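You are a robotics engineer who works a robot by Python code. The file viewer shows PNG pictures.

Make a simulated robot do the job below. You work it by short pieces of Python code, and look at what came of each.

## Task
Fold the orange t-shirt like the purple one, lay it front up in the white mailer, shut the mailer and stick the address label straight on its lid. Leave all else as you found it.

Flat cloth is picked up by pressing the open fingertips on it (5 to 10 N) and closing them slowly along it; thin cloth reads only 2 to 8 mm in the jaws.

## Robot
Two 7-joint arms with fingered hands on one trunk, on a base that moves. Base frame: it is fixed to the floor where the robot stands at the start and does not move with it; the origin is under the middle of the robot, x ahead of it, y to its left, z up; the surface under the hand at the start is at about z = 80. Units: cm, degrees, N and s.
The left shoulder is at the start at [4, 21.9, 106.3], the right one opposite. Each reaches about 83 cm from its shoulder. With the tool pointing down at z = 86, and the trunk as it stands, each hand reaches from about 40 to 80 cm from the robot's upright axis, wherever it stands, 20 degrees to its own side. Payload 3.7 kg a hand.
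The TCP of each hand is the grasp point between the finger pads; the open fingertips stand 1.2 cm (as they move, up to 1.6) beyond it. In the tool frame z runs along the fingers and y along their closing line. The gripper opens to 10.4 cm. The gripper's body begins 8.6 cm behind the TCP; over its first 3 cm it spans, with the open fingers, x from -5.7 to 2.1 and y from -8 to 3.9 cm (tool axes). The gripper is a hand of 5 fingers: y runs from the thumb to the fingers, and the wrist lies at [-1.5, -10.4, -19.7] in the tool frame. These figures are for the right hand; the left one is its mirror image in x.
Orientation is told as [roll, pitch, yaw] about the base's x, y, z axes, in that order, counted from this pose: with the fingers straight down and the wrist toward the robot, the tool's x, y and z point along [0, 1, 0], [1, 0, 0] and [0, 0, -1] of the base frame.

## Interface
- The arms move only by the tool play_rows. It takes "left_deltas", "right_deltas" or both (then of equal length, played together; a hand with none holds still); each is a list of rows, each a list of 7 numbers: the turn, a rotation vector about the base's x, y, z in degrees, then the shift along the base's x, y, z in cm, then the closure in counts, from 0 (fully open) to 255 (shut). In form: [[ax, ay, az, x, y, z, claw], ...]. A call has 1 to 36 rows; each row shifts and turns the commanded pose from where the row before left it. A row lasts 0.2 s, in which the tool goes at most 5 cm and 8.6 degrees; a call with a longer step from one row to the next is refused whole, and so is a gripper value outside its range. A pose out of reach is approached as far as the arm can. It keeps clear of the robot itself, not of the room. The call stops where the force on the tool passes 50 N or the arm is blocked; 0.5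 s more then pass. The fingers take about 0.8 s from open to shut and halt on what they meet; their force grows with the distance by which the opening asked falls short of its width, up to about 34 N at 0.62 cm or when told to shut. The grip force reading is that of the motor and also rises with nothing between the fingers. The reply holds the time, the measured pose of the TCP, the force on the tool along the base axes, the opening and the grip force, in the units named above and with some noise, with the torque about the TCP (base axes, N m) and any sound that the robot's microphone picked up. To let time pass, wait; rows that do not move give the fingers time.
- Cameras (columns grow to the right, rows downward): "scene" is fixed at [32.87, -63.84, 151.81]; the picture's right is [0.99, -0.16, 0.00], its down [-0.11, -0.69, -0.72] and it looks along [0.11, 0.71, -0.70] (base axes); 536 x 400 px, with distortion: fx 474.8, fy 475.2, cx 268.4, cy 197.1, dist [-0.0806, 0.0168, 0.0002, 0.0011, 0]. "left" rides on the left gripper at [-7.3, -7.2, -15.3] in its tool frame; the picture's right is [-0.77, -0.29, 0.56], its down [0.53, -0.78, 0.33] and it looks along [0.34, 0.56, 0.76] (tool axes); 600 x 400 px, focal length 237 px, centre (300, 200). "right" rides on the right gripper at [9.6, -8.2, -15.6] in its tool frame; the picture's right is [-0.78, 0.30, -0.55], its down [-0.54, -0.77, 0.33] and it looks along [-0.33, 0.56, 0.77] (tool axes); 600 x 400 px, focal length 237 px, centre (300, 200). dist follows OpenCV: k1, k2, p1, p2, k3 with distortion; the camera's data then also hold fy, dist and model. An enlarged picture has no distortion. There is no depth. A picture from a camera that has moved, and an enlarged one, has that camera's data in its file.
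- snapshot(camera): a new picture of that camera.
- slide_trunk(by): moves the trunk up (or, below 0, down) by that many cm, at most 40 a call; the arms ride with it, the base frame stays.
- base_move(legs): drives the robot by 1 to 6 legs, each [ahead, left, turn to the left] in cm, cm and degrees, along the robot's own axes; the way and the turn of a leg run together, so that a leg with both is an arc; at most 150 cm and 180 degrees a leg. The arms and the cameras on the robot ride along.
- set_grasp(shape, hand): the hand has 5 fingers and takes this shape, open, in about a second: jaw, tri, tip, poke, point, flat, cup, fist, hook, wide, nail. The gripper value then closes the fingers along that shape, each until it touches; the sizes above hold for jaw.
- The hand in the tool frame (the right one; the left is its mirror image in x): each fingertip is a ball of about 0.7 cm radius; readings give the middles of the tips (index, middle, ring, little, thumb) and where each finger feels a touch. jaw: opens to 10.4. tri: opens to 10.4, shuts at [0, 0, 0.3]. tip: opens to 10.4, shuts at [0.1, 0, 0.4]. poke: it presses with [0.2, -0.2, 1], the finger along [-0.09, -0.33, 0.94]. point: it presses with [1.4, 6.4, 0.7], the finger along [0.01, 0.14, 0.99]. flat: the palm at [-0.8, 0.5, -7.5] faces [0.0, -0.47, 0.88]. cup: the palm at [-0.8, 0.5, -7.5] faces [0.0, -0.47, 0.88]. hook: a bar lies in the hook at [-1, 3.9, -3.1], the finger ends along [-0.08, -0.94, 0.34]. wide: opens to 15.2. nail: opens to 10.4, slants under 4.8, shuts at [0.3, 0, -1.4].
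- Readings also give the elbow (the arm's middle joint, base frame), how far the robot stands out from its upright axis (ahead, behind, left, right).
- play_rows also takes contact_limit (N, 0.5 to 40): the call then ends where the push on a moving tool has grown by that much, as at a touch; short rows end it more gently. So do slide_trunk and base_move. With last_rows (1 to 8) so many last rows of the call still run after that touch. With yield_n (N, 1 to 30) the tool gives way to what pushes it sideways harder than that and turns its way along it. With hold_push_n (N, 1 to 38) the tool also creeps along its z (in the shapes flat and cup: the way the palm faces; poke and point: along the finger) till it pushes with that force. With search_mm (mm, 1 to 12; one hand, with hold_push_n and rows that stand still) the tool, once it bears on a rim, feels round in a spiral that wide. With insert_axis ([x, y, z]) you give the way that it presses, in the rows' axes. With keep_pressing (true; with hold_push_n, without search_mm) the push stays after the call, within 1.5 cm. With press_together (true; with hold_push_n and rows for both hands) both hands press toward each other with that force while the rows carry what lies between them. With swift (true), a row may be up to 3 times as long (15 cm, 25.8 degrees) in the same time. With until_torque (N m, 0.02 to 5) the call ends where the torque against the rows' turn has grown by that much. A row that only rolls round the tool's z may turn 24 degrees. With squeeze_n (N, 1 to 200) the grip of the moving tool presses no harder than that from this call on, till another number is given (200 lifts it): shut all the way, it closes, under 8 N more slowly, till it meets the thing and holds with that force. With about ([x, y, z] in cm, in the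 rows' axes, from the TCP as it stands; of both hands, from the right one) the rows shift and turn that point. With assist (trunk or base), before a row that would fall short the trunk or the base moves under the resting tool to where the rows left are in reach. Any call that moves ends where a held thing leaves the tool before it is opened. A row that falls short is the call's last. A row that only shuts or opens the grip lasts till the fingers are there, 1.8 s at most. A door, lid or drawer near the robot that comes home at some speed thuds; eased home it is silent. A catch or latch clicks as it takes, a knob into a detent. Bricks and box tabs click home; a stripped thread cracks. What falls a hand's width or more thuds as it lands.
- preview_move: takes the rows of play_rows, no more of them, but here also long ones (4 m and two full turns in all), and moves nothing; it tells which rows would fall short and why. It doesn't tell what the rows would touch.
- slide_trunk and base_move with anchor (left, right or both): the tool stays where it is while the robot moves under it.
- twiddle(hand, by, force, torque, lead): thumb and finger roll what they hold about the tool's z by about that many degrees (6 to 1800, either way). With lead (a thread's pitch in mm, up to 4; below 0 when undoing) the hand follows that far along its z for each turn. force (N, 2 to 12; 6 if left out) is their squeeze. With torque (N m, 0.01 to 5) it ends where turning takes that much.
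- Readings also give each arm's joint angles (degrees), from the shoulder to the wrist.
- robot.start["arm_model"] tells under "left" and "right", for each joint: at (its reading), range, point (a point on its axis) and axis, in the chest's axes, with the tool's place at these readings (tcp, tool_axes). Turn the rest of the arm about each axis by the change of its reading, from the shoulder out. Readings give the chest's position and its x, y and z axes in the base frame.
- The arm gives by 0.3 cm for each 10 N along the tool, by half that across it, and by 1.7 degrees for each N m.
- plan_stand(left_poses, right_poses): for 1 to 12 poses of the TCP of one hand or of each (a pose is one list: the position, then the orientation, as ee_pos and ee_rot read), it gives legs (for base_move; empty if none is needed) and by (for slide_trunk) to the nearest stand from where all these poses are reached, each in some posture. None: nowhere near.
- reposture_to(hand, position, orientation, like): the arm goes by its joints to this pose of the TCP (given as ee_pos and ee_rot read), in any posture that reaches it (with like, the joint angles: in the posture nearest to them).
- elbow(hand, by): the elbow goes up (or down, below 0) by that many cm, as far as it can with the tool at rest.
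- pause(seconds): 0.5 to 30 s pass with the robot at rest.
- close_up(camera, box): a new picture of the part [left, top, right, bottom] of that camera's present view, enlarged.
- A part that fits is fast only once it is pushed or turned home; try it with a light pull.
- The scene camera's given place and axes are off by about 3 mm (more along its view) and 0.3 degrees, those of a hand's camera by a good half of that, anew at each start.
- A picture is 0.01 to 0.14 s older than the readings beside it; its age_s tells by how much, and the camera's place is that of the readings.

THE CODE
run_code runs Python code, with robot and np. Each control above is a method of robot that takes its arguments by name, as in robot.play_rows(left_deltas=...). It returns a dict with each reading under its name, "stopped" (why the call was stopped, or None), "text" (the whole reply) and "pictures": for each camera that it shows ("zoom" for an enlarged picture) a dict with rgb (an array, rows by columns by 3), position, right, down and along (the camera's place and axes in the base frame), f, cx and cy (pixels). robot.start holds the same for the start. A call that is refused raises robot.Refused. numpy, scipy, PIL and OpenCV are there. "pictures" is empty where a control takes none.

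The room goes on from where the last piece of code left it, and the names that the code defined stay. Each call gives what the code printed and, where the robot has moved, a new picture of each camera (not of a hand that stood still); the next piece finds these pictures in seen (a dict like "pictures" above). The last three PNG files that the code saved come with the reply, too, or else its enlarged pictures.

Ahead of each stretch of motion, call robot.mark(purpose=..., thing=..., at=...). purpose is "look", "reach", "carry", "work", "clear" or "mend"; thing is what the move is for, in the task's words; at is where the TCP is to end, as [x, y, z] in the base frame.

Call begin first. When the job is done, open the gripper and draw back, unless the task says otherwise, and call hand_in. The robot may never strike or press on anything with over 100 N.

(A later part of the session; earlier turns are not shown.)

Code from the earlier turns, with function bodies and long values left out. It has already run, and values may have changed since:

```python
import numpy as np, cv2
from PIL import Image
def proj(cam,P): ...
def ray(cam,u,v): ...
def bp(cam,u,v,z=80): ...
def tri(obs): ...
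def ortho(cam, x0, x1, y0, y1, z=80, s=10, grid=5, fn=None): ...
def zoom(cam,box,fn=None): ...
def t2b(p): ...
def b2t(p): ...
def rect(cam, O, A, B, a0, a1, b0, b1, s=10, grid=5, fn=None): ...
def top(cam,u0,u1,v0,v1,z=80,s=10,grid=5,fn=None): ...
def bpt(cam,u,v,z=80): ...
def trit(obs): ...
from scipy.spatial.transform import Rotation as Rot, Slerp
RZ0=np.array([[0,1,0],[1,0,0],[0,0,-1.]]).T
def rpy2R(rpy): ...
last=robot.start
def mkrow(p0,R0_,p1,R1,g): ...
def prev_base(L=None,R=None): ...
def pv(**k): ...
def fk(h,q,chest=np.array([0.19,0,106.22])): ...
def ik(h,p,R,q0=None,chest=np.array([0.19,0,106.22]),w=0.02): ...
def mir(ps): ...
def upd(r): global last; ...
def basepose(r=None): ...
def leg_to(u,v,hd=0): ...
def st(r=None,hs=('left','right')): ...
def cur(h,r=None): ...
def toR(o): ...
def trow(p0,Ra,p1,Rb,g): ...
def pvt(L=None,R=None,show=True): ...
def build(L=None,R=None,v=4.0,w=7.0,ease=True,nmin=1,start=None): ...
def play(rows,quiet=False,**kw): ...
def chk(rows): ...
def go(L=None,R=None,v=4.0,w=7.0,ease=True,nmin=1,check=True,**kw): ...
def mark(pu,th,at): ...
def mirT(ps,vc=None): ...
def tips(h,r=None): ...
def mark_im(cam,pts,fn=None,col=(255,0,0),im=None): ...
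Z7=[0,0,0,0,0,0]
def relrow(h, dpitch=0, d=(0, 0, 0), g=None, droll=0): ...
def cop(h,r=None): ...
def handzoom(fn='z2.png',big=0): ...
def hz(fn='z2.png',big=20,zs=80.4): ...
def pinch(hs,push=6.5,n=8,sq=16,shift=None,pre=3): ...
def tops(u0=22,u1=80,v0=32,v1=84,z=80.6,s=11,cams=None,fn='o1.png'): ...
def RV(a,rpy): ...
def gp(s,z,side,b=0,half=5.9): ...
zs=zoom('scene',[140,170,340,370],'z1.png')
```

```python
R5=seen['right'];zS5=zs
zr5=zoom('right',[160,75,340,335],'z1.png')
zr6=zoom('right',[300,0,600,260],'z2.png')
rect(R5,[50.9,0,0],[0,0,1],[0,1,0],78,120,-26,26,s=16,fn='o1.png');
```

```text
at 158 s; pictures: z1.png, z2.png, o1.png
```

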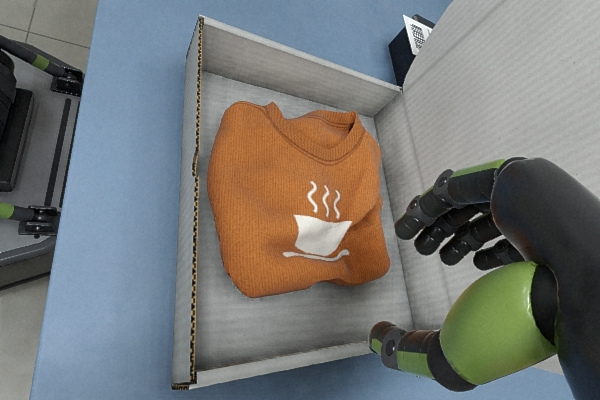

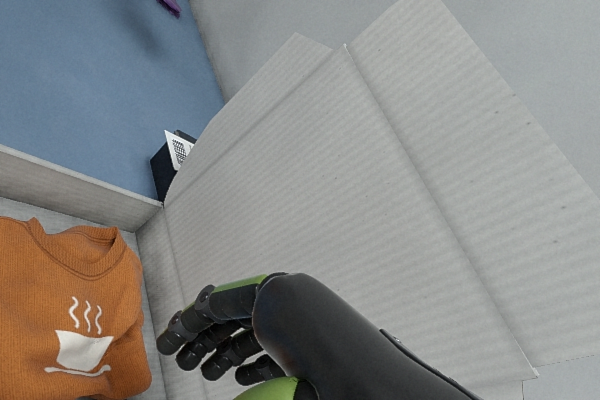

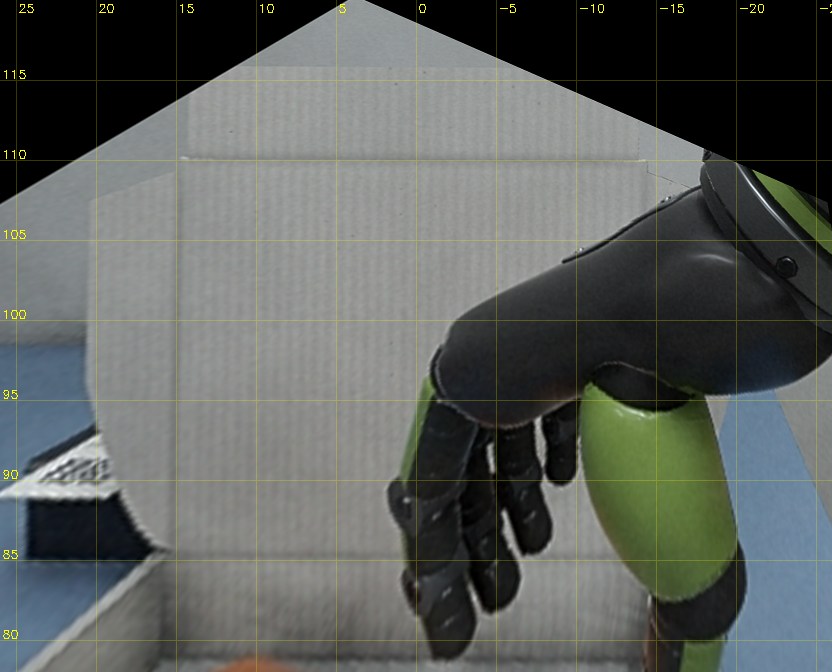

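```python
print('cup L',trit([(zS5,230,196),(zr5,294,215)]),'cup R',trit([(zS5,296,205),(zr5,352,222)]))
print('steam',trit([(zS5,256,172),(zr5,311,182)]),trit([(zS5,294,177),(zr5,337,190)]))
print('collar tip',trit([(zS5,341,89),(zr5,356,113)]))
print('rim front-left outer',trit([(zS5,174,34),(zr5,200,15)]),'rim front-right outer',trit([(zS5,88,297),(zr5,172,389)]))
S5=seen['scene']
zt=zoom('scene',[295,55,355,135],'z1.png')
zu=zoom('scene',[285,180,345,260],'z2.png')
for z in(86.0,86.3):
    print(z,[bpt(zS5,*q,z) for q in((174,34),(409,51),(88,297),(396,326),(93,289),(395,317))])
    print(z,[bpt(zr5,*q,z) for q in((200,15),(402,88),(172,389),(196,372))])
```

```text
cup L (array([34.47, -2.88, 83.94]), array([0.08, 0.08])) cup R (array([40.6 , -3.36, 84.17]), array([0.12, 0.12]))
steam (array([36.43,  0.45, 83.95]), array([0.37, 0.37])) (array([39.9 ,  0.5 , 83.28]), array([0.15, 0.15]))
collar tip (array([43.3 , 10.64, 84.64]), array([0.09, 0.09]))
rim front-left outer (array([25.62, 14.79, 86.84]), array([0.09, 0.09])) rim front-right outer (array([ 24.98, -15.28,  85.29]), array([0.13, 0.13]))
86.0 [array([25.36, 15.54, 86.  ]), array([49.82, 15.55, 86.  ]), array([ 25.32, -15.59,  86.  ]), array([ 50.03, -15.57,  86.  ]), array([ 25.51, -14.83,  86.  ]), array([ 49.92, -14.8 ,  86.  ])]
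86.0 [array([25.78, 15.88, 86.  ]), array([50.64, 15.69, 86.  ]), array([ 24.77, -15.35,  86.  ]), array([ 26.06, -14.65,  86.  ])]
86.3 [array([25.46, 15.23, 86.3 ]), array([49.82, 15.23, 86.3 ]), array([ 25.43, -15.76,  86.3 ]), array([ 50.03, -15.75,  86.3 ]), array([ 25.62, -15.01,  86.3 ]), array([ 49.91, -14.97,  86.3 ])]
86.3 [array([25.73, 15.54, 86.3 ]), array([50.31, 15.35, 86.3 ]), array([ 24.72, -15.35,  86.3 ]), array([ 26.  , -14.66,  86.3 ])]
at 158 s; pictures: z1.png, z2.png
```

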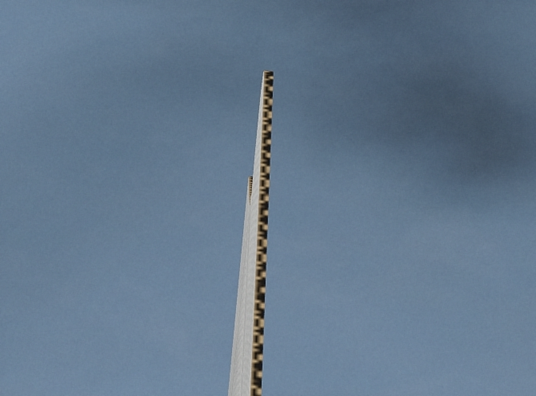

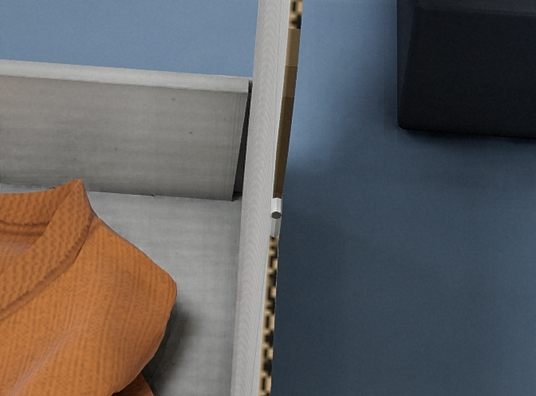

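```python
print('table end',bpt(R5,435,347,80),bpt(R5,345,398,80))
def tool_R(x=None,y=None,z=None):
    y=np.array(y,float);z=np.array(z,float);z/=np.linalg.norm(z);y-=z*(y@z);y/=np.linalg.norm(y)
    return Rot.from_matrix(np.stack([np.cross(y,z),y,z],1)@RZ0.T)
def wingR(sd,ph,dip=0):
    # sd=+1 left, -1 right; ph=0: fingers point inward, 90: forward; dip: fingers down
    p=np.radians(ph);d=np.radians(dip)
    z=np.array([np.sin(p)*np.cos(d),-sd*np.cos(p)*np.cos(d),-np.sin(d)]);y=np.array([np.cos(p),sd*np.sin(p),0])
    return tool_R(y=y,z=z)
# preview in the robot's frame as it will stand (base at u=-14,v=0): shift targets by the base offset
bu,bv,_=basepose();off=np.array([bu+14,bv,0])
for dip in (10,25):
    seq=lambda sd:[(np.array([38,sd*26,104])+off,wingR(sd,30,40)),(np.array([50.1,sd*24,105])+off,wingR(sd,15,dip)),(np.array([50.1,sd*18.2,105])+off,wingR(sd,15,dip)),(np.array([46.8,sd*16,105])+off,wingR(sd,60,dip)),(np.array([45.4,sd*11.3,105])+off,wingR(sd,60,dip)),(np.array([37,sd*12.5,99.5])+off,wingR(sd,60,dip)),(np.array([31,sd*12.5,92.5])+off,wingR(sd,60,dip))]
    print(dip);pvt(L=seq(1),R=seq(-1))
```

```text
table end [ 78.67 -29.65  80.  ] [ 49.77 -29.57  80.  ]
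10
every row is in reach
--
25
every row is in reach
--
at 158 s; pictures: scene
```

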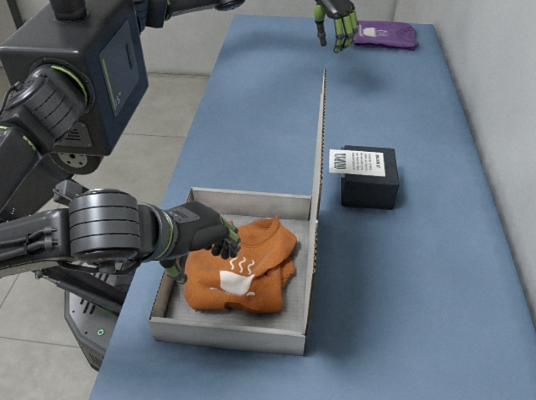

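```python
mark('reach','white mailer lid wings',[50.1,-18.2,105])
r=upd(robot.base_move(legs=[leg_to(-14,0,0)]));st()
DIP=18
seq=lambda sd,first:[first,([47.5,sd*25.5,105],wingR(sd,15,DIP),130),([50,sd*23.5,105],wingR(sd,12,DIP),130)]
rows=build(L=seq(1,([42,26.5,103],wingR(1,22,45),140)),R=seq(-1,([36,-33,103],wingR(-1,22,45),135)))
print(chk(rows),len(rows['left_deltas']))
```

```text
t 160.2 stopped None base [-14.1  -0.2   0.2] chest z 106.26
left pos [39.15 24.13 98.09] rpy [  0.1  -4.9 -44.4] F [ 0.   0.2 -0.3] w 3.19 gf 0.2 q [ 73  53 -45  94  88 -80  -9]
right pos [ 21.66 -43.97  97.98] rpy [ 0.1 -5.  60.8] F [-0.5  2.2 -2.7] w 4.67 gf 0.0 q [118  94 -96  96 125 -88 -53]
(True, 'every row is in reach') 20
at 160 s; pictures: scene, right, left
```

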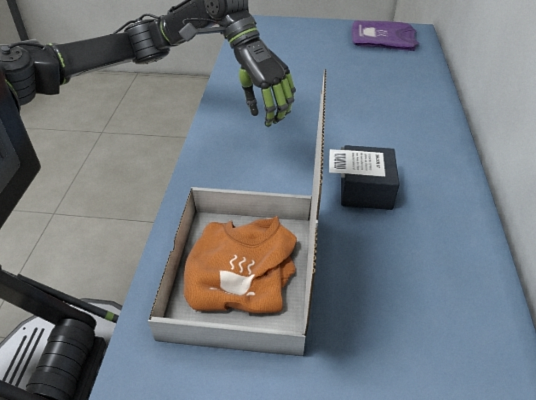

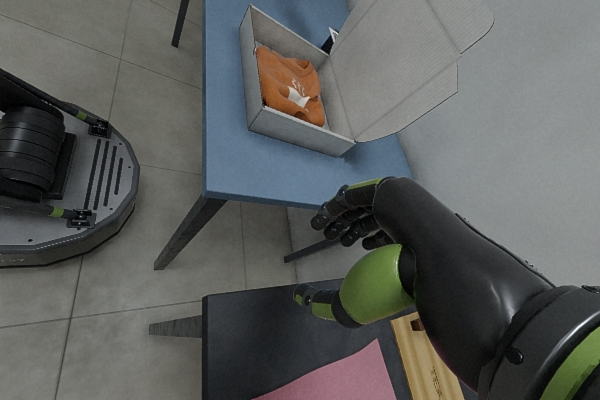

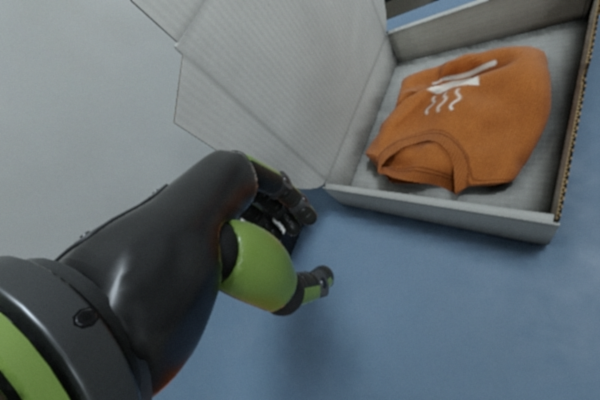

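```python
R6=seen['right'];L6=seen['left']
for z in (76,80,90,100): print(z,'other table corner',bpt(R6,203,297,z),'wood',bpt(R6,392,322,z),bpt(R6,420,313,z))
print('L wing top outer',trit([(L6,174,123),(R5,405,21)]),'L crease top',trit([(L6,176,47),(R5,436,29)]))
print('R crease top',trit([(R6,461,53),(R5,559,245)]))
zs=zoom('scene',[165,200,320,330],'z1.png');zz=zoom('right',[320,0,510,150],'z2.png')
rect(R6,[50.1,0,0],[0,0,1],[0,1,0],78,120,-26,26,s=14,fn='o1.png');
```

```text
76 other table corner [ 18.42 -44.49  76.  ] wood [ 59.32 -54.83  76.  ] [ 71.77 -54.93  76.  ]
80 other table corner [ 17.34 -44.77  80.  ] wood [ 53.83 -54.    80.  ] [ 64.94 -54.08  80.  ]
90 other table corner [ 14.62 -45.47  90.  ] wood [ 40.11 -51.92  90.  ] [ 47.87 -51.98  90.  ]
100 other table corner [ 11.9  -46.17 100.  ] wood [ 26.39 -49.83 100.  ] [ 30.8  -49.87 100.  ]
L wing top outer (array([ 50.35,  19.17, 107.65]), array([0.28, 0.28])) L crease top (array([ 50.31,  13.72, 110.17]), array([0.23, 0.23]))
R crease top (array([ 49.57, -14.46, 110.25]), array([0.17, 0.17]))
at 160 s; pictures: z1.png, z2.png, o1.png
```

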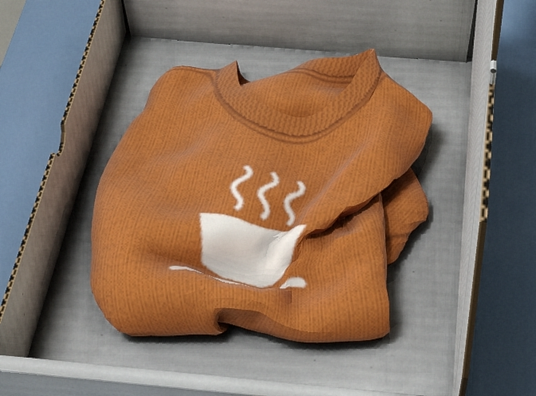

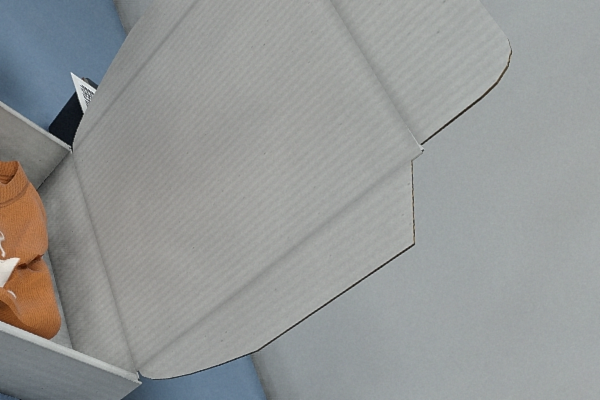

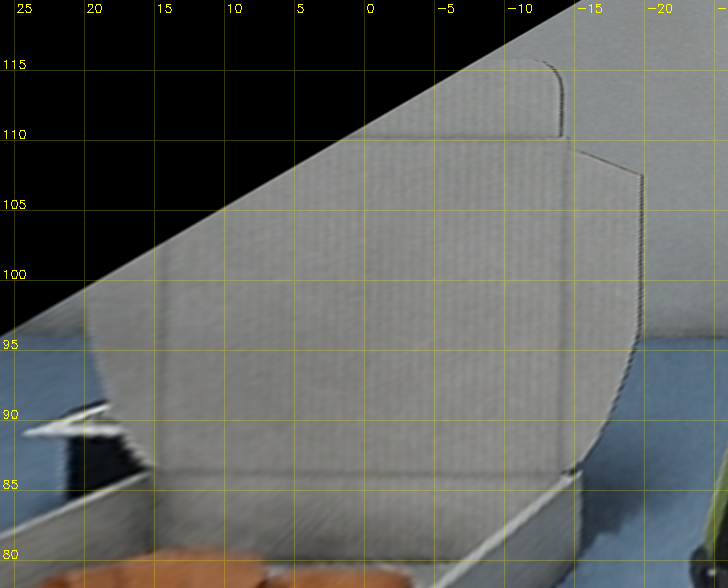

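```python
r=play(rows);print(b2t(last['right_elbow']),b2t(last['left_elbow']))
out=[]
for h,box in(('left',[150,100,450,340]),('right',[150,100,450,340])):
    z=zoom(h,box);sd=1 if h=='left' else -1
    a=mark_im(z,tips(h));a=mark_im(z,[[50.1,sd*19.65-0.1,zz_] for zz_ in (98,101,104,107.5)]+[[50.1,sd*14.3-0.1,zz_] for zz_ in (98,101,104,110.2)],col=(0,0,255),im=a);out.append(a)
Image.fromarray(np.hstack(out)).save('z2.png');print(tips('left'),tips('right'))
```

```text
t 165.4 stopped None base [-14.1  -0.2   0.2] chest z 106.25
left pos [ 50.13  23.64 104.8 ] rpy [-72.1   0.   12.1] F [-0.6  0.9 -0.1] w 4.88 gf 0.0 q [ 60  48 -31  79  95 -49  48]
right pos [ 50.06 -23.51 105.03] rpy [ 72.    0.1 -11.9] F [ 0.4  0.6 -1.6] w 5.05 gf 0.0 q [ 92  60 -86  80 133 -28  34]
[  7.69 -48.46 106.9 ] [ 9.62 44.53 96.71]
[[ 53.39  23.61 105.24]
 [ 53.3   24.23 103.64]
 [ 53.08  25.08 102.21]
 [ 53.02  26.8  101.04]
 [ 46.98  22.66 104.65]] [[ 53.44 -23.69 105.46]
 [ 53.33 -24.17 103.88]
 [ 53.09 -25.06 102.34]
 [ 52.89 -26.66 101.35]
 [ 46.89 -22.63 105.  ]]
at 165 s; pictures: scene, right, left, z2.png
```

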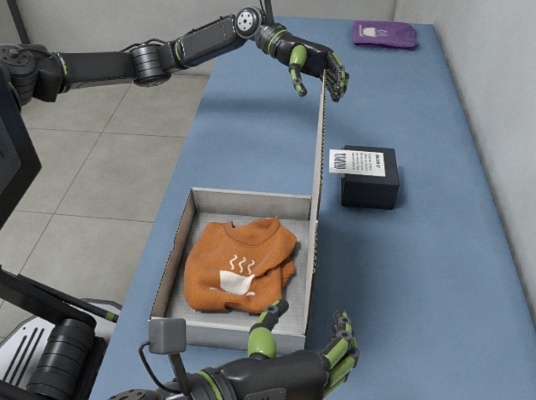

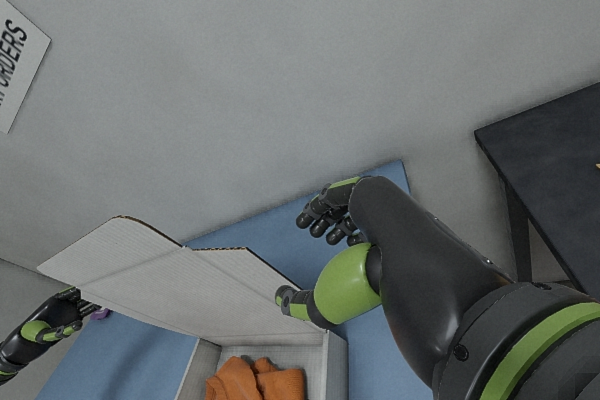

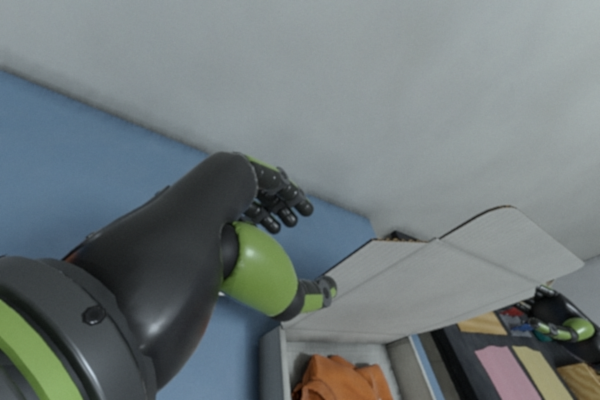

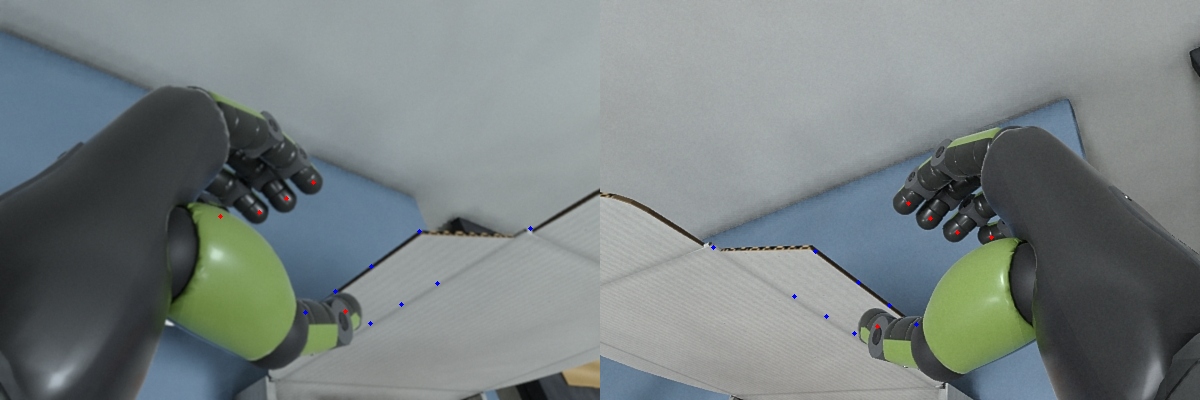

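```python
CU=50.1;CV=-0.1;HW=14.3
def wing_pose(sd,phi,ph,d=3.8,z=105,dip=None,n=0.0):
    p=np.radians(phi)
    return [CU-d*np.sin(p)+n*np.cos(p),CV+sd*(HW+d*np.cos(p)+n*np.sin(p)),z],wingR(sd,ph,DIP if dip is None else dip)
r=go(L=[(*wing_pose(1,0,8),205)],R=[(*wing_pose(-1,0,8),205)],v=1.6)
r=play({h+'_deltas':[Z7+[225],Z7+[240],Z7+[255]] for h in('left','right')},squeeze_n=6)
print(tips('left'),tips('right'))
```

```text
t 167.8 stopped None base [-14.1  -0.2   0.2] chest z 106.3
left pos [ 49.98  17.95 105.13] rpy [-72.   -0.1   7.9] F [-0.9  0.3  0.1] w 2.15 gf 0.1 q [ 62  43 -34  81  92 -49  50]
right pos [ 50.02 -18.2  105.01] rpy [72.2 -0.1 -8.1] F [ 0.4  0.3 -1.8] w 1.99 gf 0.1 q [ 93  55 -88  82 133 -25  36]
t 170.5 stopped None base [-14.1  -0.2   0.2] chest z 106.3
left pos [ 49.99  18.02 105.11] rpy [-72.   -0.1   7.9] F [-1.   1.   0.5] w 0.91 gf 5.7 q [ 62  43 -34  80  92 -49  50]
right pos [ 50.   -18.15 105.02] rpy [72.1 -0.1 -8.1] F [ 0.4  1.2 -1.6] w 0.11 gf 6.0 q [ 93  55 -88  82 133 -25  35]
  > left_touch: [[-0.53, 0.24, 0.18], -, [2.8, 0.38, 0.05], -, [-0.01, 0.07, 0.15]]
  > right_touch: [[0.47, 0.06, 0.26], [-1.14, 0.13, 0.28], [-2.79, 0.14, -0.06], -, [-0.04, -0.16, 0.28]]
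[[ 50.87  17.69 105.44]
 [ 51.    18.1  104.02]
 [ 50.8   18.84 102.46]
 [ 50.5   20.43 101.49]
 [ 49.33  17.81 105.02]] [[ 50.81 -17.7  105.5 ]
 [ 50.69 -18.14 103.86]
 [ 50.52 -19.05 102.32]
 [ 49.92 -20.65 101.3 ]
 [ 49.16 -17.8  104.94]]
at 171 s; pictures: scene, right, left
```

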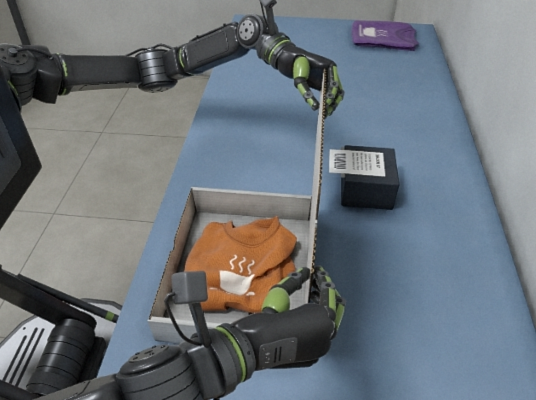

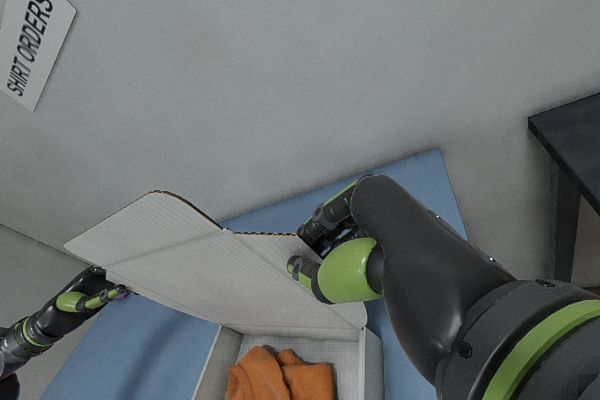

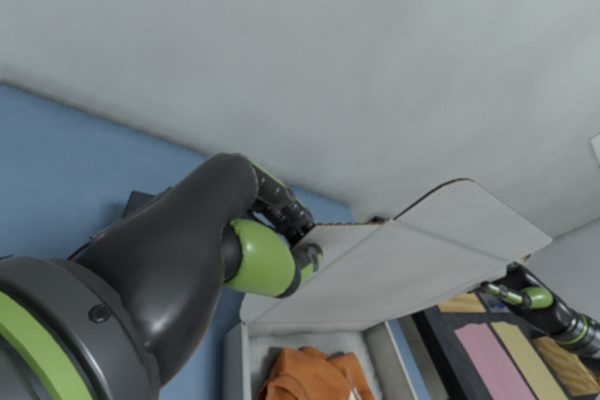

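```python
mark('work','white mailer lid wings, fold in',[46.8,-16,105])
ph=[(15,22),(30,37),(45,51),(60,63),(70,66)]
r=go(L=[wing_pose(1,a,b,d=3.8) for a,b in ph],R=[wing_pose(-1,a,b,d=3.8) for a,b in ph],w=5)
print(b2t(last['right_elbow']),b2t(last['left_elbow']))
zs=zoom('scene',[240,50,400,360],'z1.png')
```

```text
t 175.7 stopped None base [-14.1  -0.2   0.2] chest z 106.23
left pos [ 46.46  15.82 105.04] rpy [-72.2   0.2  66.3] F [-0.9  6.6  0. ] w 0.8 gf 5.5 q [ 59  29 -45 116  -1 -95 134]
right pos [ 46.48 -16.27 105.24] rpy [ 72.   -0.1 -66.7] F [-0.5 -4.8  5.1] w 0.11 gf 6.3 q [ 49  16 -29 116 -12 -94 116]
  > left_touch: [[-0.51, 0.35, 0.2], [1.25, 0.51, 0.21], [2.83, 0.8, -0.13], -, [0.0, 0.04, 0.29]]
  > right_touch: [[0.45, 0.13, 0.32], [-1.1, 0.11, 0.32], [-2.83, 0.49, -0.09], -, [-0.01, -0.01, 0.3]]
[ 14.31 -30.    87.4 ] [14.83 36.01 93.09]
at 176 s; pictures: scene, right, left, z1.png
```

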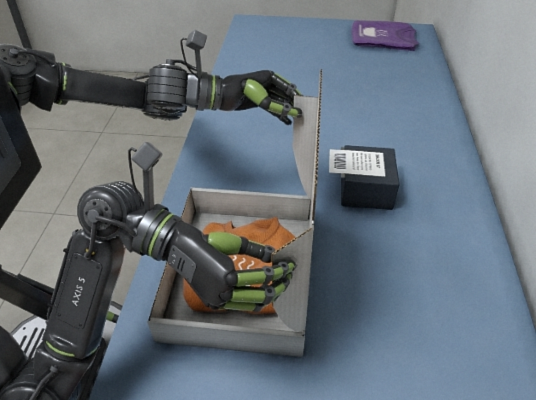

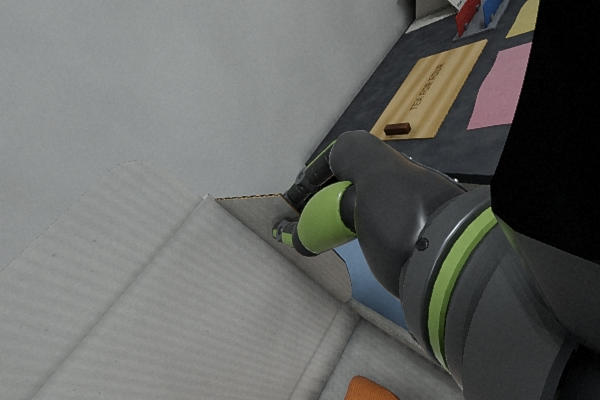

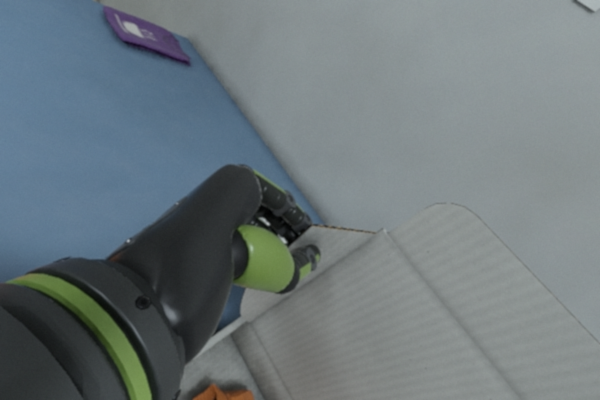

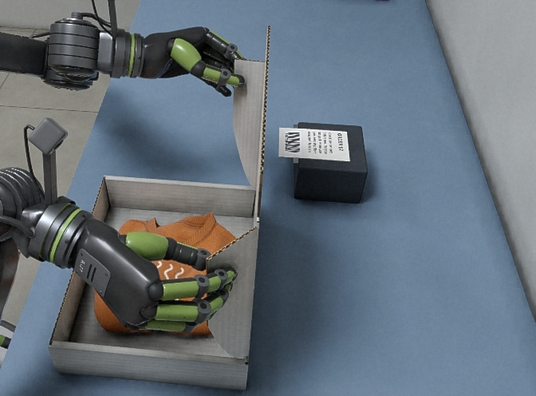

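```python
r=upd(robot.elbow(hand='right',by=9));print(b2t(last['right_elbow']),r['stopped'])
def push_pose(sd,phi,ph,w,d=3.6,z=105.5,dip=None):
    # index fingertip on the wing's outer face
    p=np.radians(phi);R_=wingR(sd,ph,DIP if dip is None else dip);M=R_.as_matrix()@RZ0
    F=np.array([CU-d*np.sin(p)+0.88*np.cos(p),CV+sd*(HW+d*np.cos(p)+0.88*np.sin(p)),z])
    return F-M@np.array([-sd*0.58,w/2+0.75,0.35]),R_,round(255*(1-w/10.4))
seq=[(72,66,0.8),(80,65,1.8),(95,63,2.6),(110,62,2.6),(122,62,2.6)]
r=go(L=[push_pose(1,*q) for q in seq],R=[push_pose(-1,*q) for q in seq],v=0.7)
print(b2t(last['right_elbow']),b2t(last['left_elbow']));print(tips('left'),tips('right'))
zs=zoom('scene',[240,50,400,360],'z1.png')
```

```text
[ 15.27 -38.56  96.5 ] None
t 179.2 stopped None base [-14.1  -0.2   0.2] chest z 106.26
left pos [ 45.23  11.53 105.08] rpy [-71.9   0.   62.7] F [-1.3  6.6  1.3] w 2.66 gf 0.0 q [ 60  26 -48 117  -1 -97 134]
right pos [ 45.21 -11.84 105.09] rpy [ 72.    0.1 -62.3] F [-0.4 -6.3 -0.2] w 2.74 gf 0.1 q [ 67  30 -56 118   4 -97 142]
  > left_touch: [[-0.96, 2.17, 1.11], [0.72, 1.79, 1.2], -, -, -]
  > right_touch: [[0.81, 2.23, 1.09], [-0.64, 1.61, 1.17], -, -, -]
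[ 16.4  -36.58  96.3 ] [15.89 34.02 93.1 ]
[[ 46.82  13.31 105.55]
 [ 46.17  13.25 103.88]
 [ 45.46  13.74 102.49]
 [ 44.12  14.69 101.44]
 [ 44.55   9.6  105.02]] [[ 46.66 -13.53 105.4 ]
 [ 46.05 -13.46 103.94]
 [ 45.43 -14.09 102.47]
 [ 44.19 -15.05 101.42]
 [ 44.47  -9.88 105.11]]
at 179 s; pictures: scene, right, left, z1.png
```

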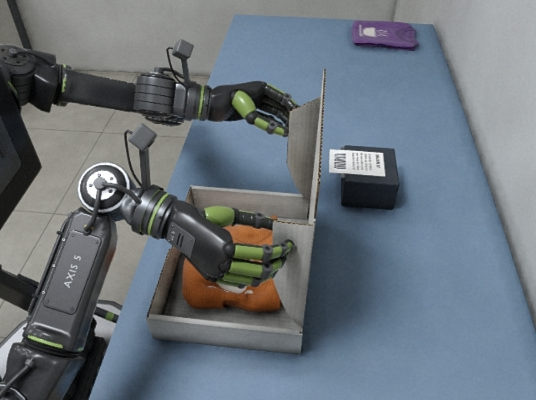

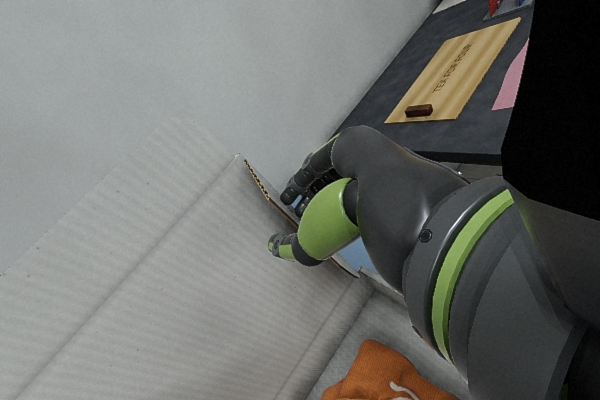

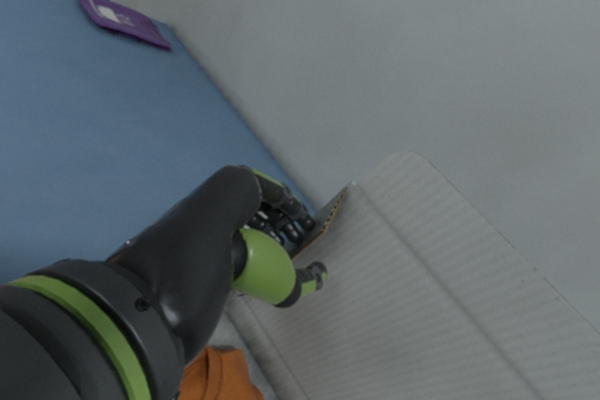

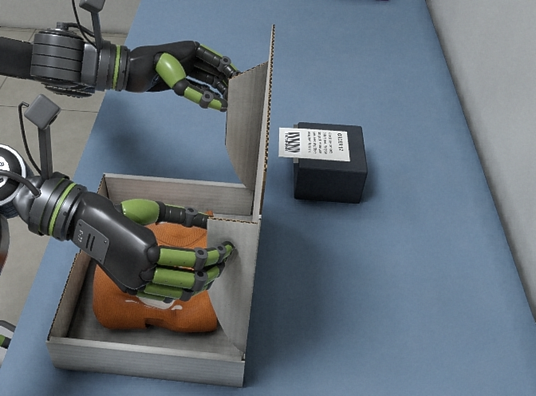

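```python
seq=[(108,62,2.6),(95,62,2.6)]
r=go(L=[push_pose(1,*q) for q in seq],R=[push_pose(-1,*q) for q in seq],v=0.7)
print(tips('left')[:2],tips('right')[:2])
zs=zoom('scene',[240,50,400,360],'z1.png')
```

```text
t 180.8 stopped None base [-14.1  -0.2   0.2] chest z 106.26
left pos [ 44.98  12.92 105.04] rpy [-72.   -0.1  61.2] F [-1.2  2.9  0.6] w 2.7 gf 0.1 q [ 59  28 -45 119   1 -94 132]
right pos [ 44.95 -12.99 104.99] rpy [ 71.8  -0.1 -61.4] F [-0.4 -1.8 -0.6] w 2.58 gf 0.0 q [ 66  33 -54 119   5 -95 141]
  > left_touch: [[-0.69, 1.41, 0.59], -, -, -, -]
  > right_touch: [[0.73, 1.2, 0.56], -, -, -, -]
[[ 46.3   14.28 105.54]
 [ 45.97  14.62 103.84]] [[ 46.12 -14.26 105.48]
 [ 45.93 -14.77 103.85]]
at 181 s; pictures: scene, right, left, z1.png
```

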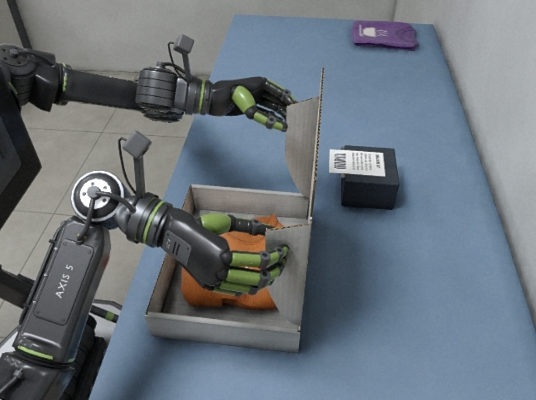

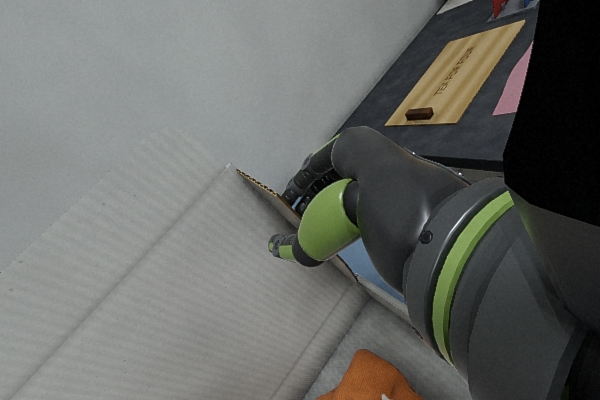

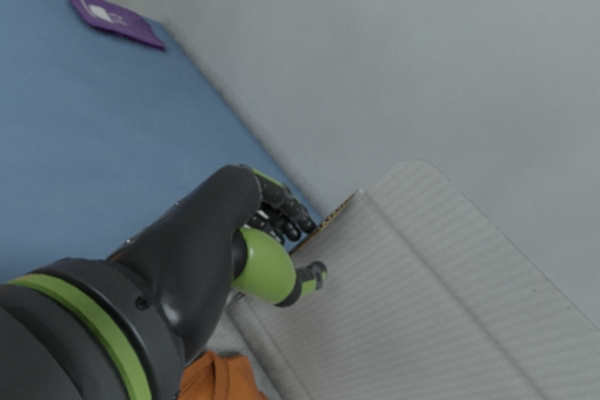

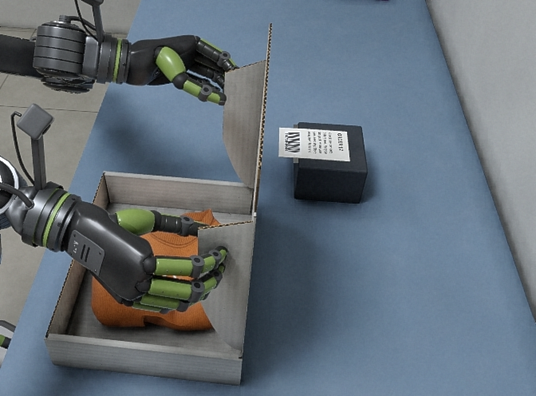

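```python
zA=zoom('scene',[255,195,335,275]);zB=zoom('scene',[265,60,345,140])
Image.fromarray(np.hstack([zA['rgb'],zB['rgb']])).save('z1.png')
zL=zoom('left',[265,160,395,290]);zR=zoom('right',[200,140,330,270])
Image.fromarray(np.hstack([zL['rgb'],zR['rgb']])).save('z2.png')
zC=zoom('scene',[135,290,325,365],'z3.png')
```

```text
at 181 s; pictures: z1.png, z2.png, z3.png
```

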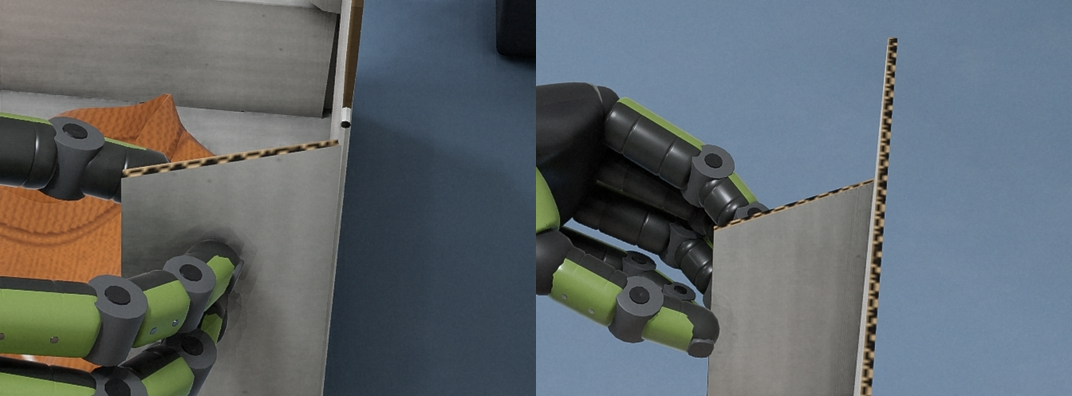

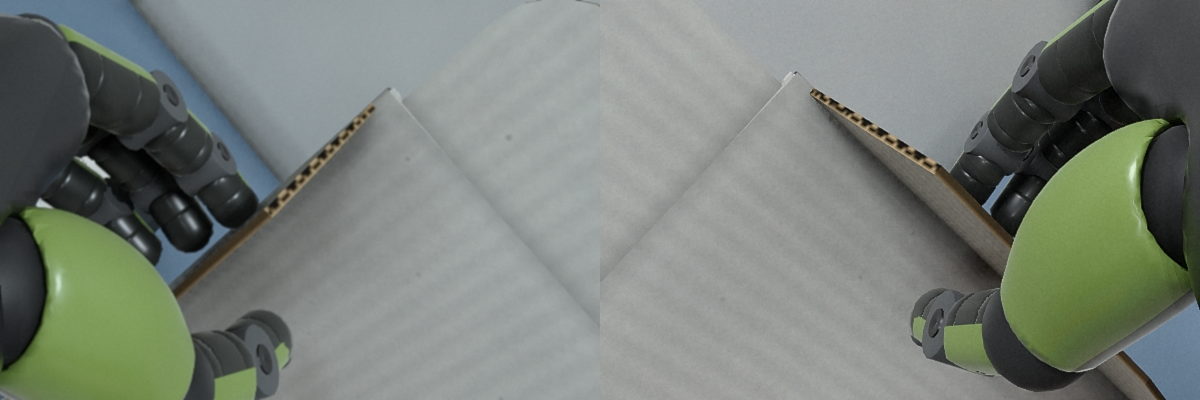

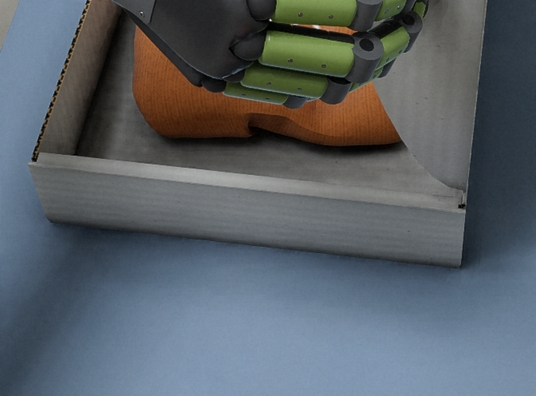

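```python
def ang(a,b,sd): d=b-a;return np.degrees(np.arctan2(-d[0],sd*d[1]))
a,e1=trit([(zA,338,143),(zR,214,93)]);b,e2=trit([(zA,124,174),(zR,338,169)]);print('R',a,b,e1,e2,ang(a,b,-1))
a,e1=trit([(zB,338,183),(zL,374,109)]);b,e2=trit([(zB,179,230),(zL,268,212)]);print('L',a,b,e1,e2,ang(a,b,1))
for nm,cam,p1,p2,sd in(('Rs',zA,(338,143),(124,174),-1),('Ls',zB,(338,183),(179,230),1),('Rh',zR,(214,93),(338,169),-1),('Lh',zL,(374,109),(268,212),1)):
    a=bpt(cam,*p1,109.35);b=bpt(cam,*p2,107.55);print(nm,a,b,ang(a,b,sd))
print(bpt(zC,48,221,80),bpt(zC,461,266,80))
```

```text
R [ 49.27 -13.69 109.57] [ 44.   -13.72 107.81] [0.17 0.17] [0.15 0.15] 89.70346411065876
L [ 49.56  14.03 109.48] [ 44.33  13.47 107.78] [0.37 0.37] [0.28 0.28] 96.10685451547714
Rs [ 49.22 -13.71 109.35] [ 43.92 -13.67 107.55] 90.40596456990413
Ls [ 49.69  14.91 109.35] [ 44.43  14.27 107.55] 96.93240033662384
Rh [ 50.31 -13.71 109.35] [ 44.68 -13.72 107.55] 89.79921733506293
Lh [ 49.06  13.82 109.35] [ 44.25  13.34 107.55] 95.70480124161125
[ 24.53 -14.89  80.  ] [ 49.31 -15.2   80.  ]
at 181 s; pictures: none, as the robot has not moved
```

```python
CU=49.5;CV=0.35;HW=14.3
def poke_pose(sd,vv,ph,w,dip,u,z):
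    R_=wingR(sd,ph,dip);M=R_.as_matrix()@RZ0
    return np.array([u,vv,z])-M@np.array([-sd*0.58,w/2+0.75,0.38]),R_,round(255*(1-w/10.4))
mark('reach','white mailer front flap',[49.6,-3,113.8])
pR,RR=cur('right');Rend=rpy2R([0,-22,0]);sl=Slerp([0,1],Rot.concatenate([RR,Rend]))
Rp=[([44.3,-13.9,105.2],RR,190),([40,-13.6,107],sl(0.1),180),([41.5,-8.5,116],sl(0.6),160),([48,-3.5,119],sl(0.97),155),([49.5,-3,117],Rend,155)]
Lp=[poke_pose(1,15.2,61,2.7,18,46.3,105.5),poke_pose(1,15.7,55,2.7,20,46.4,105.5),poke_pose(1,16,25,2.7,29,46.5,105.4),poke_pose(1,16.2,5,2.2,35,46.6,105.3),poke_pose(1,16.2,3,0.8,35,46.7,105.2)]
r=go(L=Lp,R=Rp,v=3.2);print(b2t(last['right_elbow']),b2t(last['left_elbow']));print(tips('right'))
zs=zoom('scene',[240,20,400,360],'z1.png')
z=zoom('right',[150,100,450,400]);a=mark_im(z,tips('right'));a=mark_im(z,[[49.5,v_,115.9] for v_ in(-8,-3,2,7)]+[[49.5,v_,110.2] for v_ in(-8,-3,2,7)],col=(0,0,255),im=a,fn='z2.png')
```

```text
t 185.2 stopped None base [-14.1  -0.2   0.2] chest z 106.26
left pos [ 45.56  16.59 104.87] rpy [-55.   -0.1   2.8] F [-0.4  0.7 -0.1] w 1.03 gf 6.4 q [ 67  44 -36  89  84 -64  53]
right pos [ 49.52  -2.88 116.98] rpy [ -0.  -21.4   0.3] F [-0.6  0.9 -0.5] w 4.1 gf 0.0 q [106  10 -64  70  46 -88  50]
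  > left_touch: [[-0.67, 0.69, 0.59], -, -, -, [0.29, -0.5, -0.29]]
[ 20.   -26.09 116.01] [11.98 43.11 98.71]
[[ 52.27  -2.31 117.58]
 [ 52.22  -4.03 117.63]
 [ 51.98  -5.63 117.99]
 [ 51.89  -7.18 119.15]
 [ 47.01  -2.96 115.75]]
at 185 s; pictures: scene, right, left, z1.png, z2.png
```

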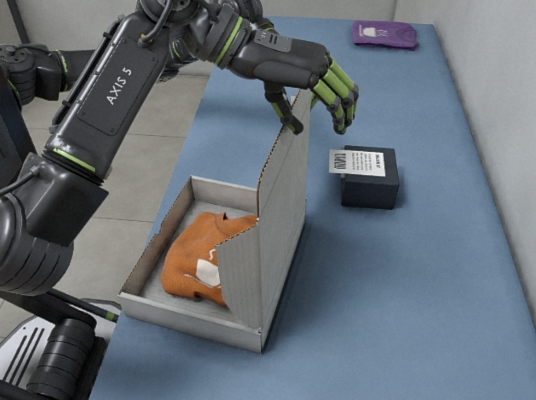

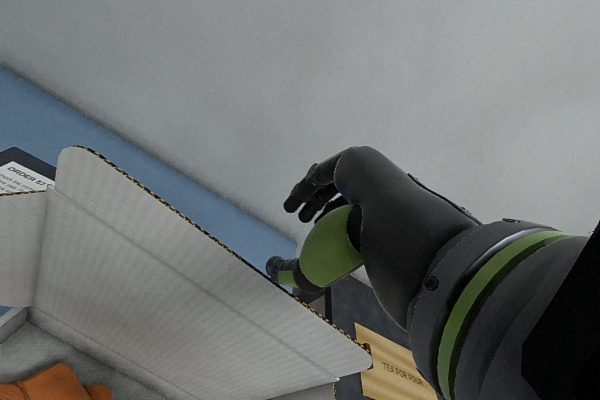

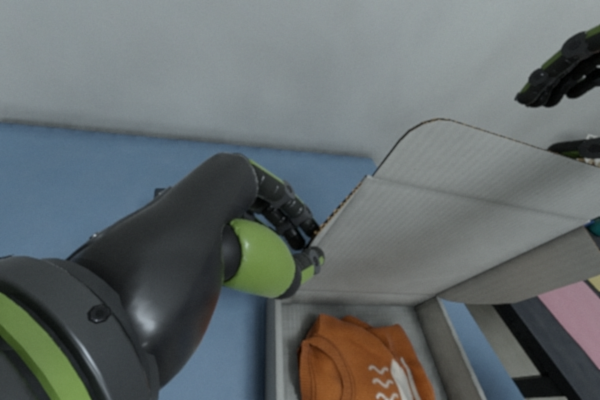

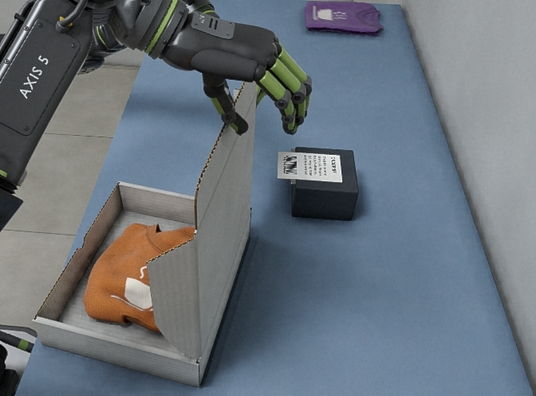

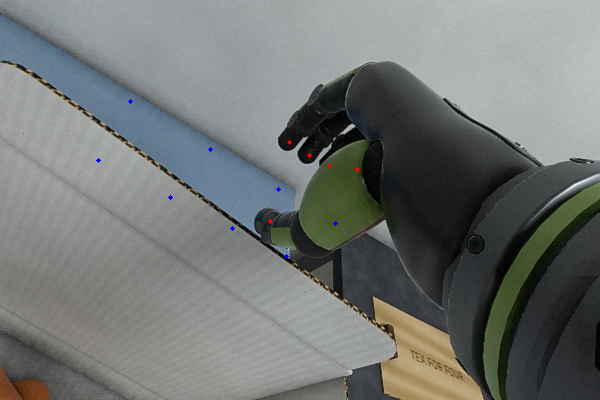

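```python
zC=zoom('scene',[100,160,330,370],'z1.png')
zL=zoom('left',[230,130,430,330],'z2.png')
print(tips('left'))
top(zC,14,56,-22,30,z=86.2,s=14,fn='o1.png');
```

```text
[[ 46.8   16.04 105.22]
 [ 46.39  17.02 103.75]
 [ 46.25  18.21 102.63]
 [ 46.25  20.08 102.03]
 [ 44.74  16.41 104.74]]
at 185 s; pictures: z1.png, z2.png, o1.png
```

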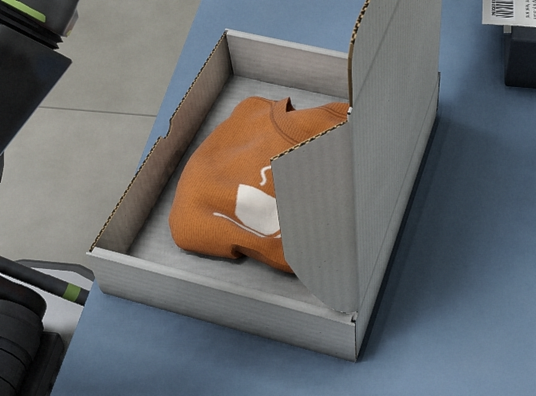

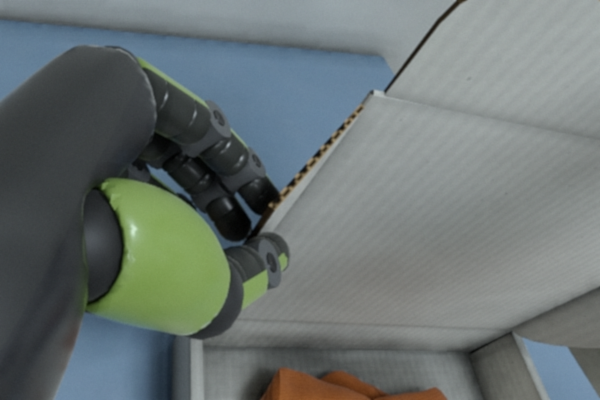

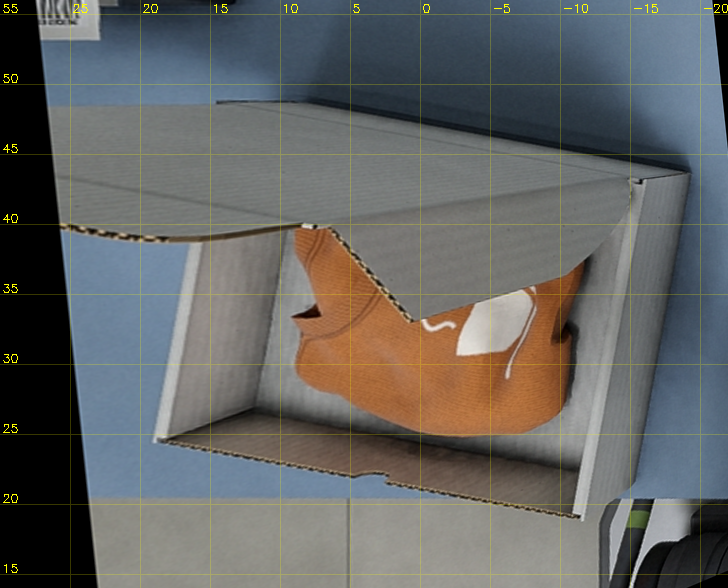

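```python
R7=seen['right'];L7=seen['left']
a,e=trit([(z,349,372),(zC,349,111)]);print('crease R',a,e)
b,e=trit([(R7,50,190),(zL,375,92)]);print('crease L',b,e)
print('dir',np.degrees(np.arctan2(-(b-a)[0],(b-a)[1])))
print('crease L from R7 only',bpt(R7,50,190,110.2),'from L',bpt(zL,375,92,110.2),'wing L corner',bpt(zL,272,207,107.55))
print('R wing',bpt(zC,346,122,109.35),bpt(zC,272,160,107.55),ang(bpt(zC,346,122,109.35),bpt(zC,272,160,107.55),-1))
print('L wing',ang(bpt(zL,362,106,109.35),bpt(zL,272,207,107.55),1))
```

```text
crease R [ 43.16 -14.41 110.25] [0.19 0.19]
crease L [ 48.07  13.16 110.14] [0.01 0.01]
dir -10.112587574436505
crease L from R7 only [ 48.02  13.13 110.2 ] from L [ 48.02  13.23 110.2 ] wing L corner [ 44.98  17.37 107.55]
R wing [ 42.78 -14.65 109.35] [ 38.15 -16.86 107.55] 64.49617570783121
L wing 37.195197959124236
at 185 s; pictures: none, as the robot has not moved
```

```python
mark('mend','white mailer, back to its place',[49.9,-1,114])
pL,RL=cur('left')
Lp=[([45.6,16.7,104.9],RL,185),([45.7,18.2,105],RL,150),([46,23,105.2],RL,160),([46.3,24,105.2],RL,230)]
Rp=[([49.3,-2.8,118.8],[0,-19,-2],155),([47.5,-2,119.3],[0,-15,-7],155),([45.6,-1,118.6],[0,-12,-10],160),([45.5,-1,113.9],[0,-12,-10],175)]
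r=go(L=Lp,R=Rp,v=1.6);print(tips('right'))
zs=zoom('scene',[100,20,400,370],'z1.png')
```

```text
t 187.8 stopped None base [-14.1  -0.2   0.2] chest z 106.26
left pos [ 46.32  24.08 105.2 ] rpy [-55.   -0.1   2.8] F [-1.1  0.2  0. ] w 1.16 gf 6.1 q [ 67  48 -31  79  92 -69  41]
right pos [ 45.47  -0.98 113.96] rpy [ -0.4 -12.  -10. ] F [-0.4 -0.  -0.1] w 3.34 gf 0.1 q [ 107    5  -66   68   48 -102   60]
[[ 47.89  -0.82 114.09]
 [ 47.72  -2.48 114.09]
 [ 47.27  -4.15 114.53]
 [ 46.89  -5.6  115.72]
 [ 43.15  -0.59 113.12]]
at 188 s; pictures: scene, right, left, z1.png
```

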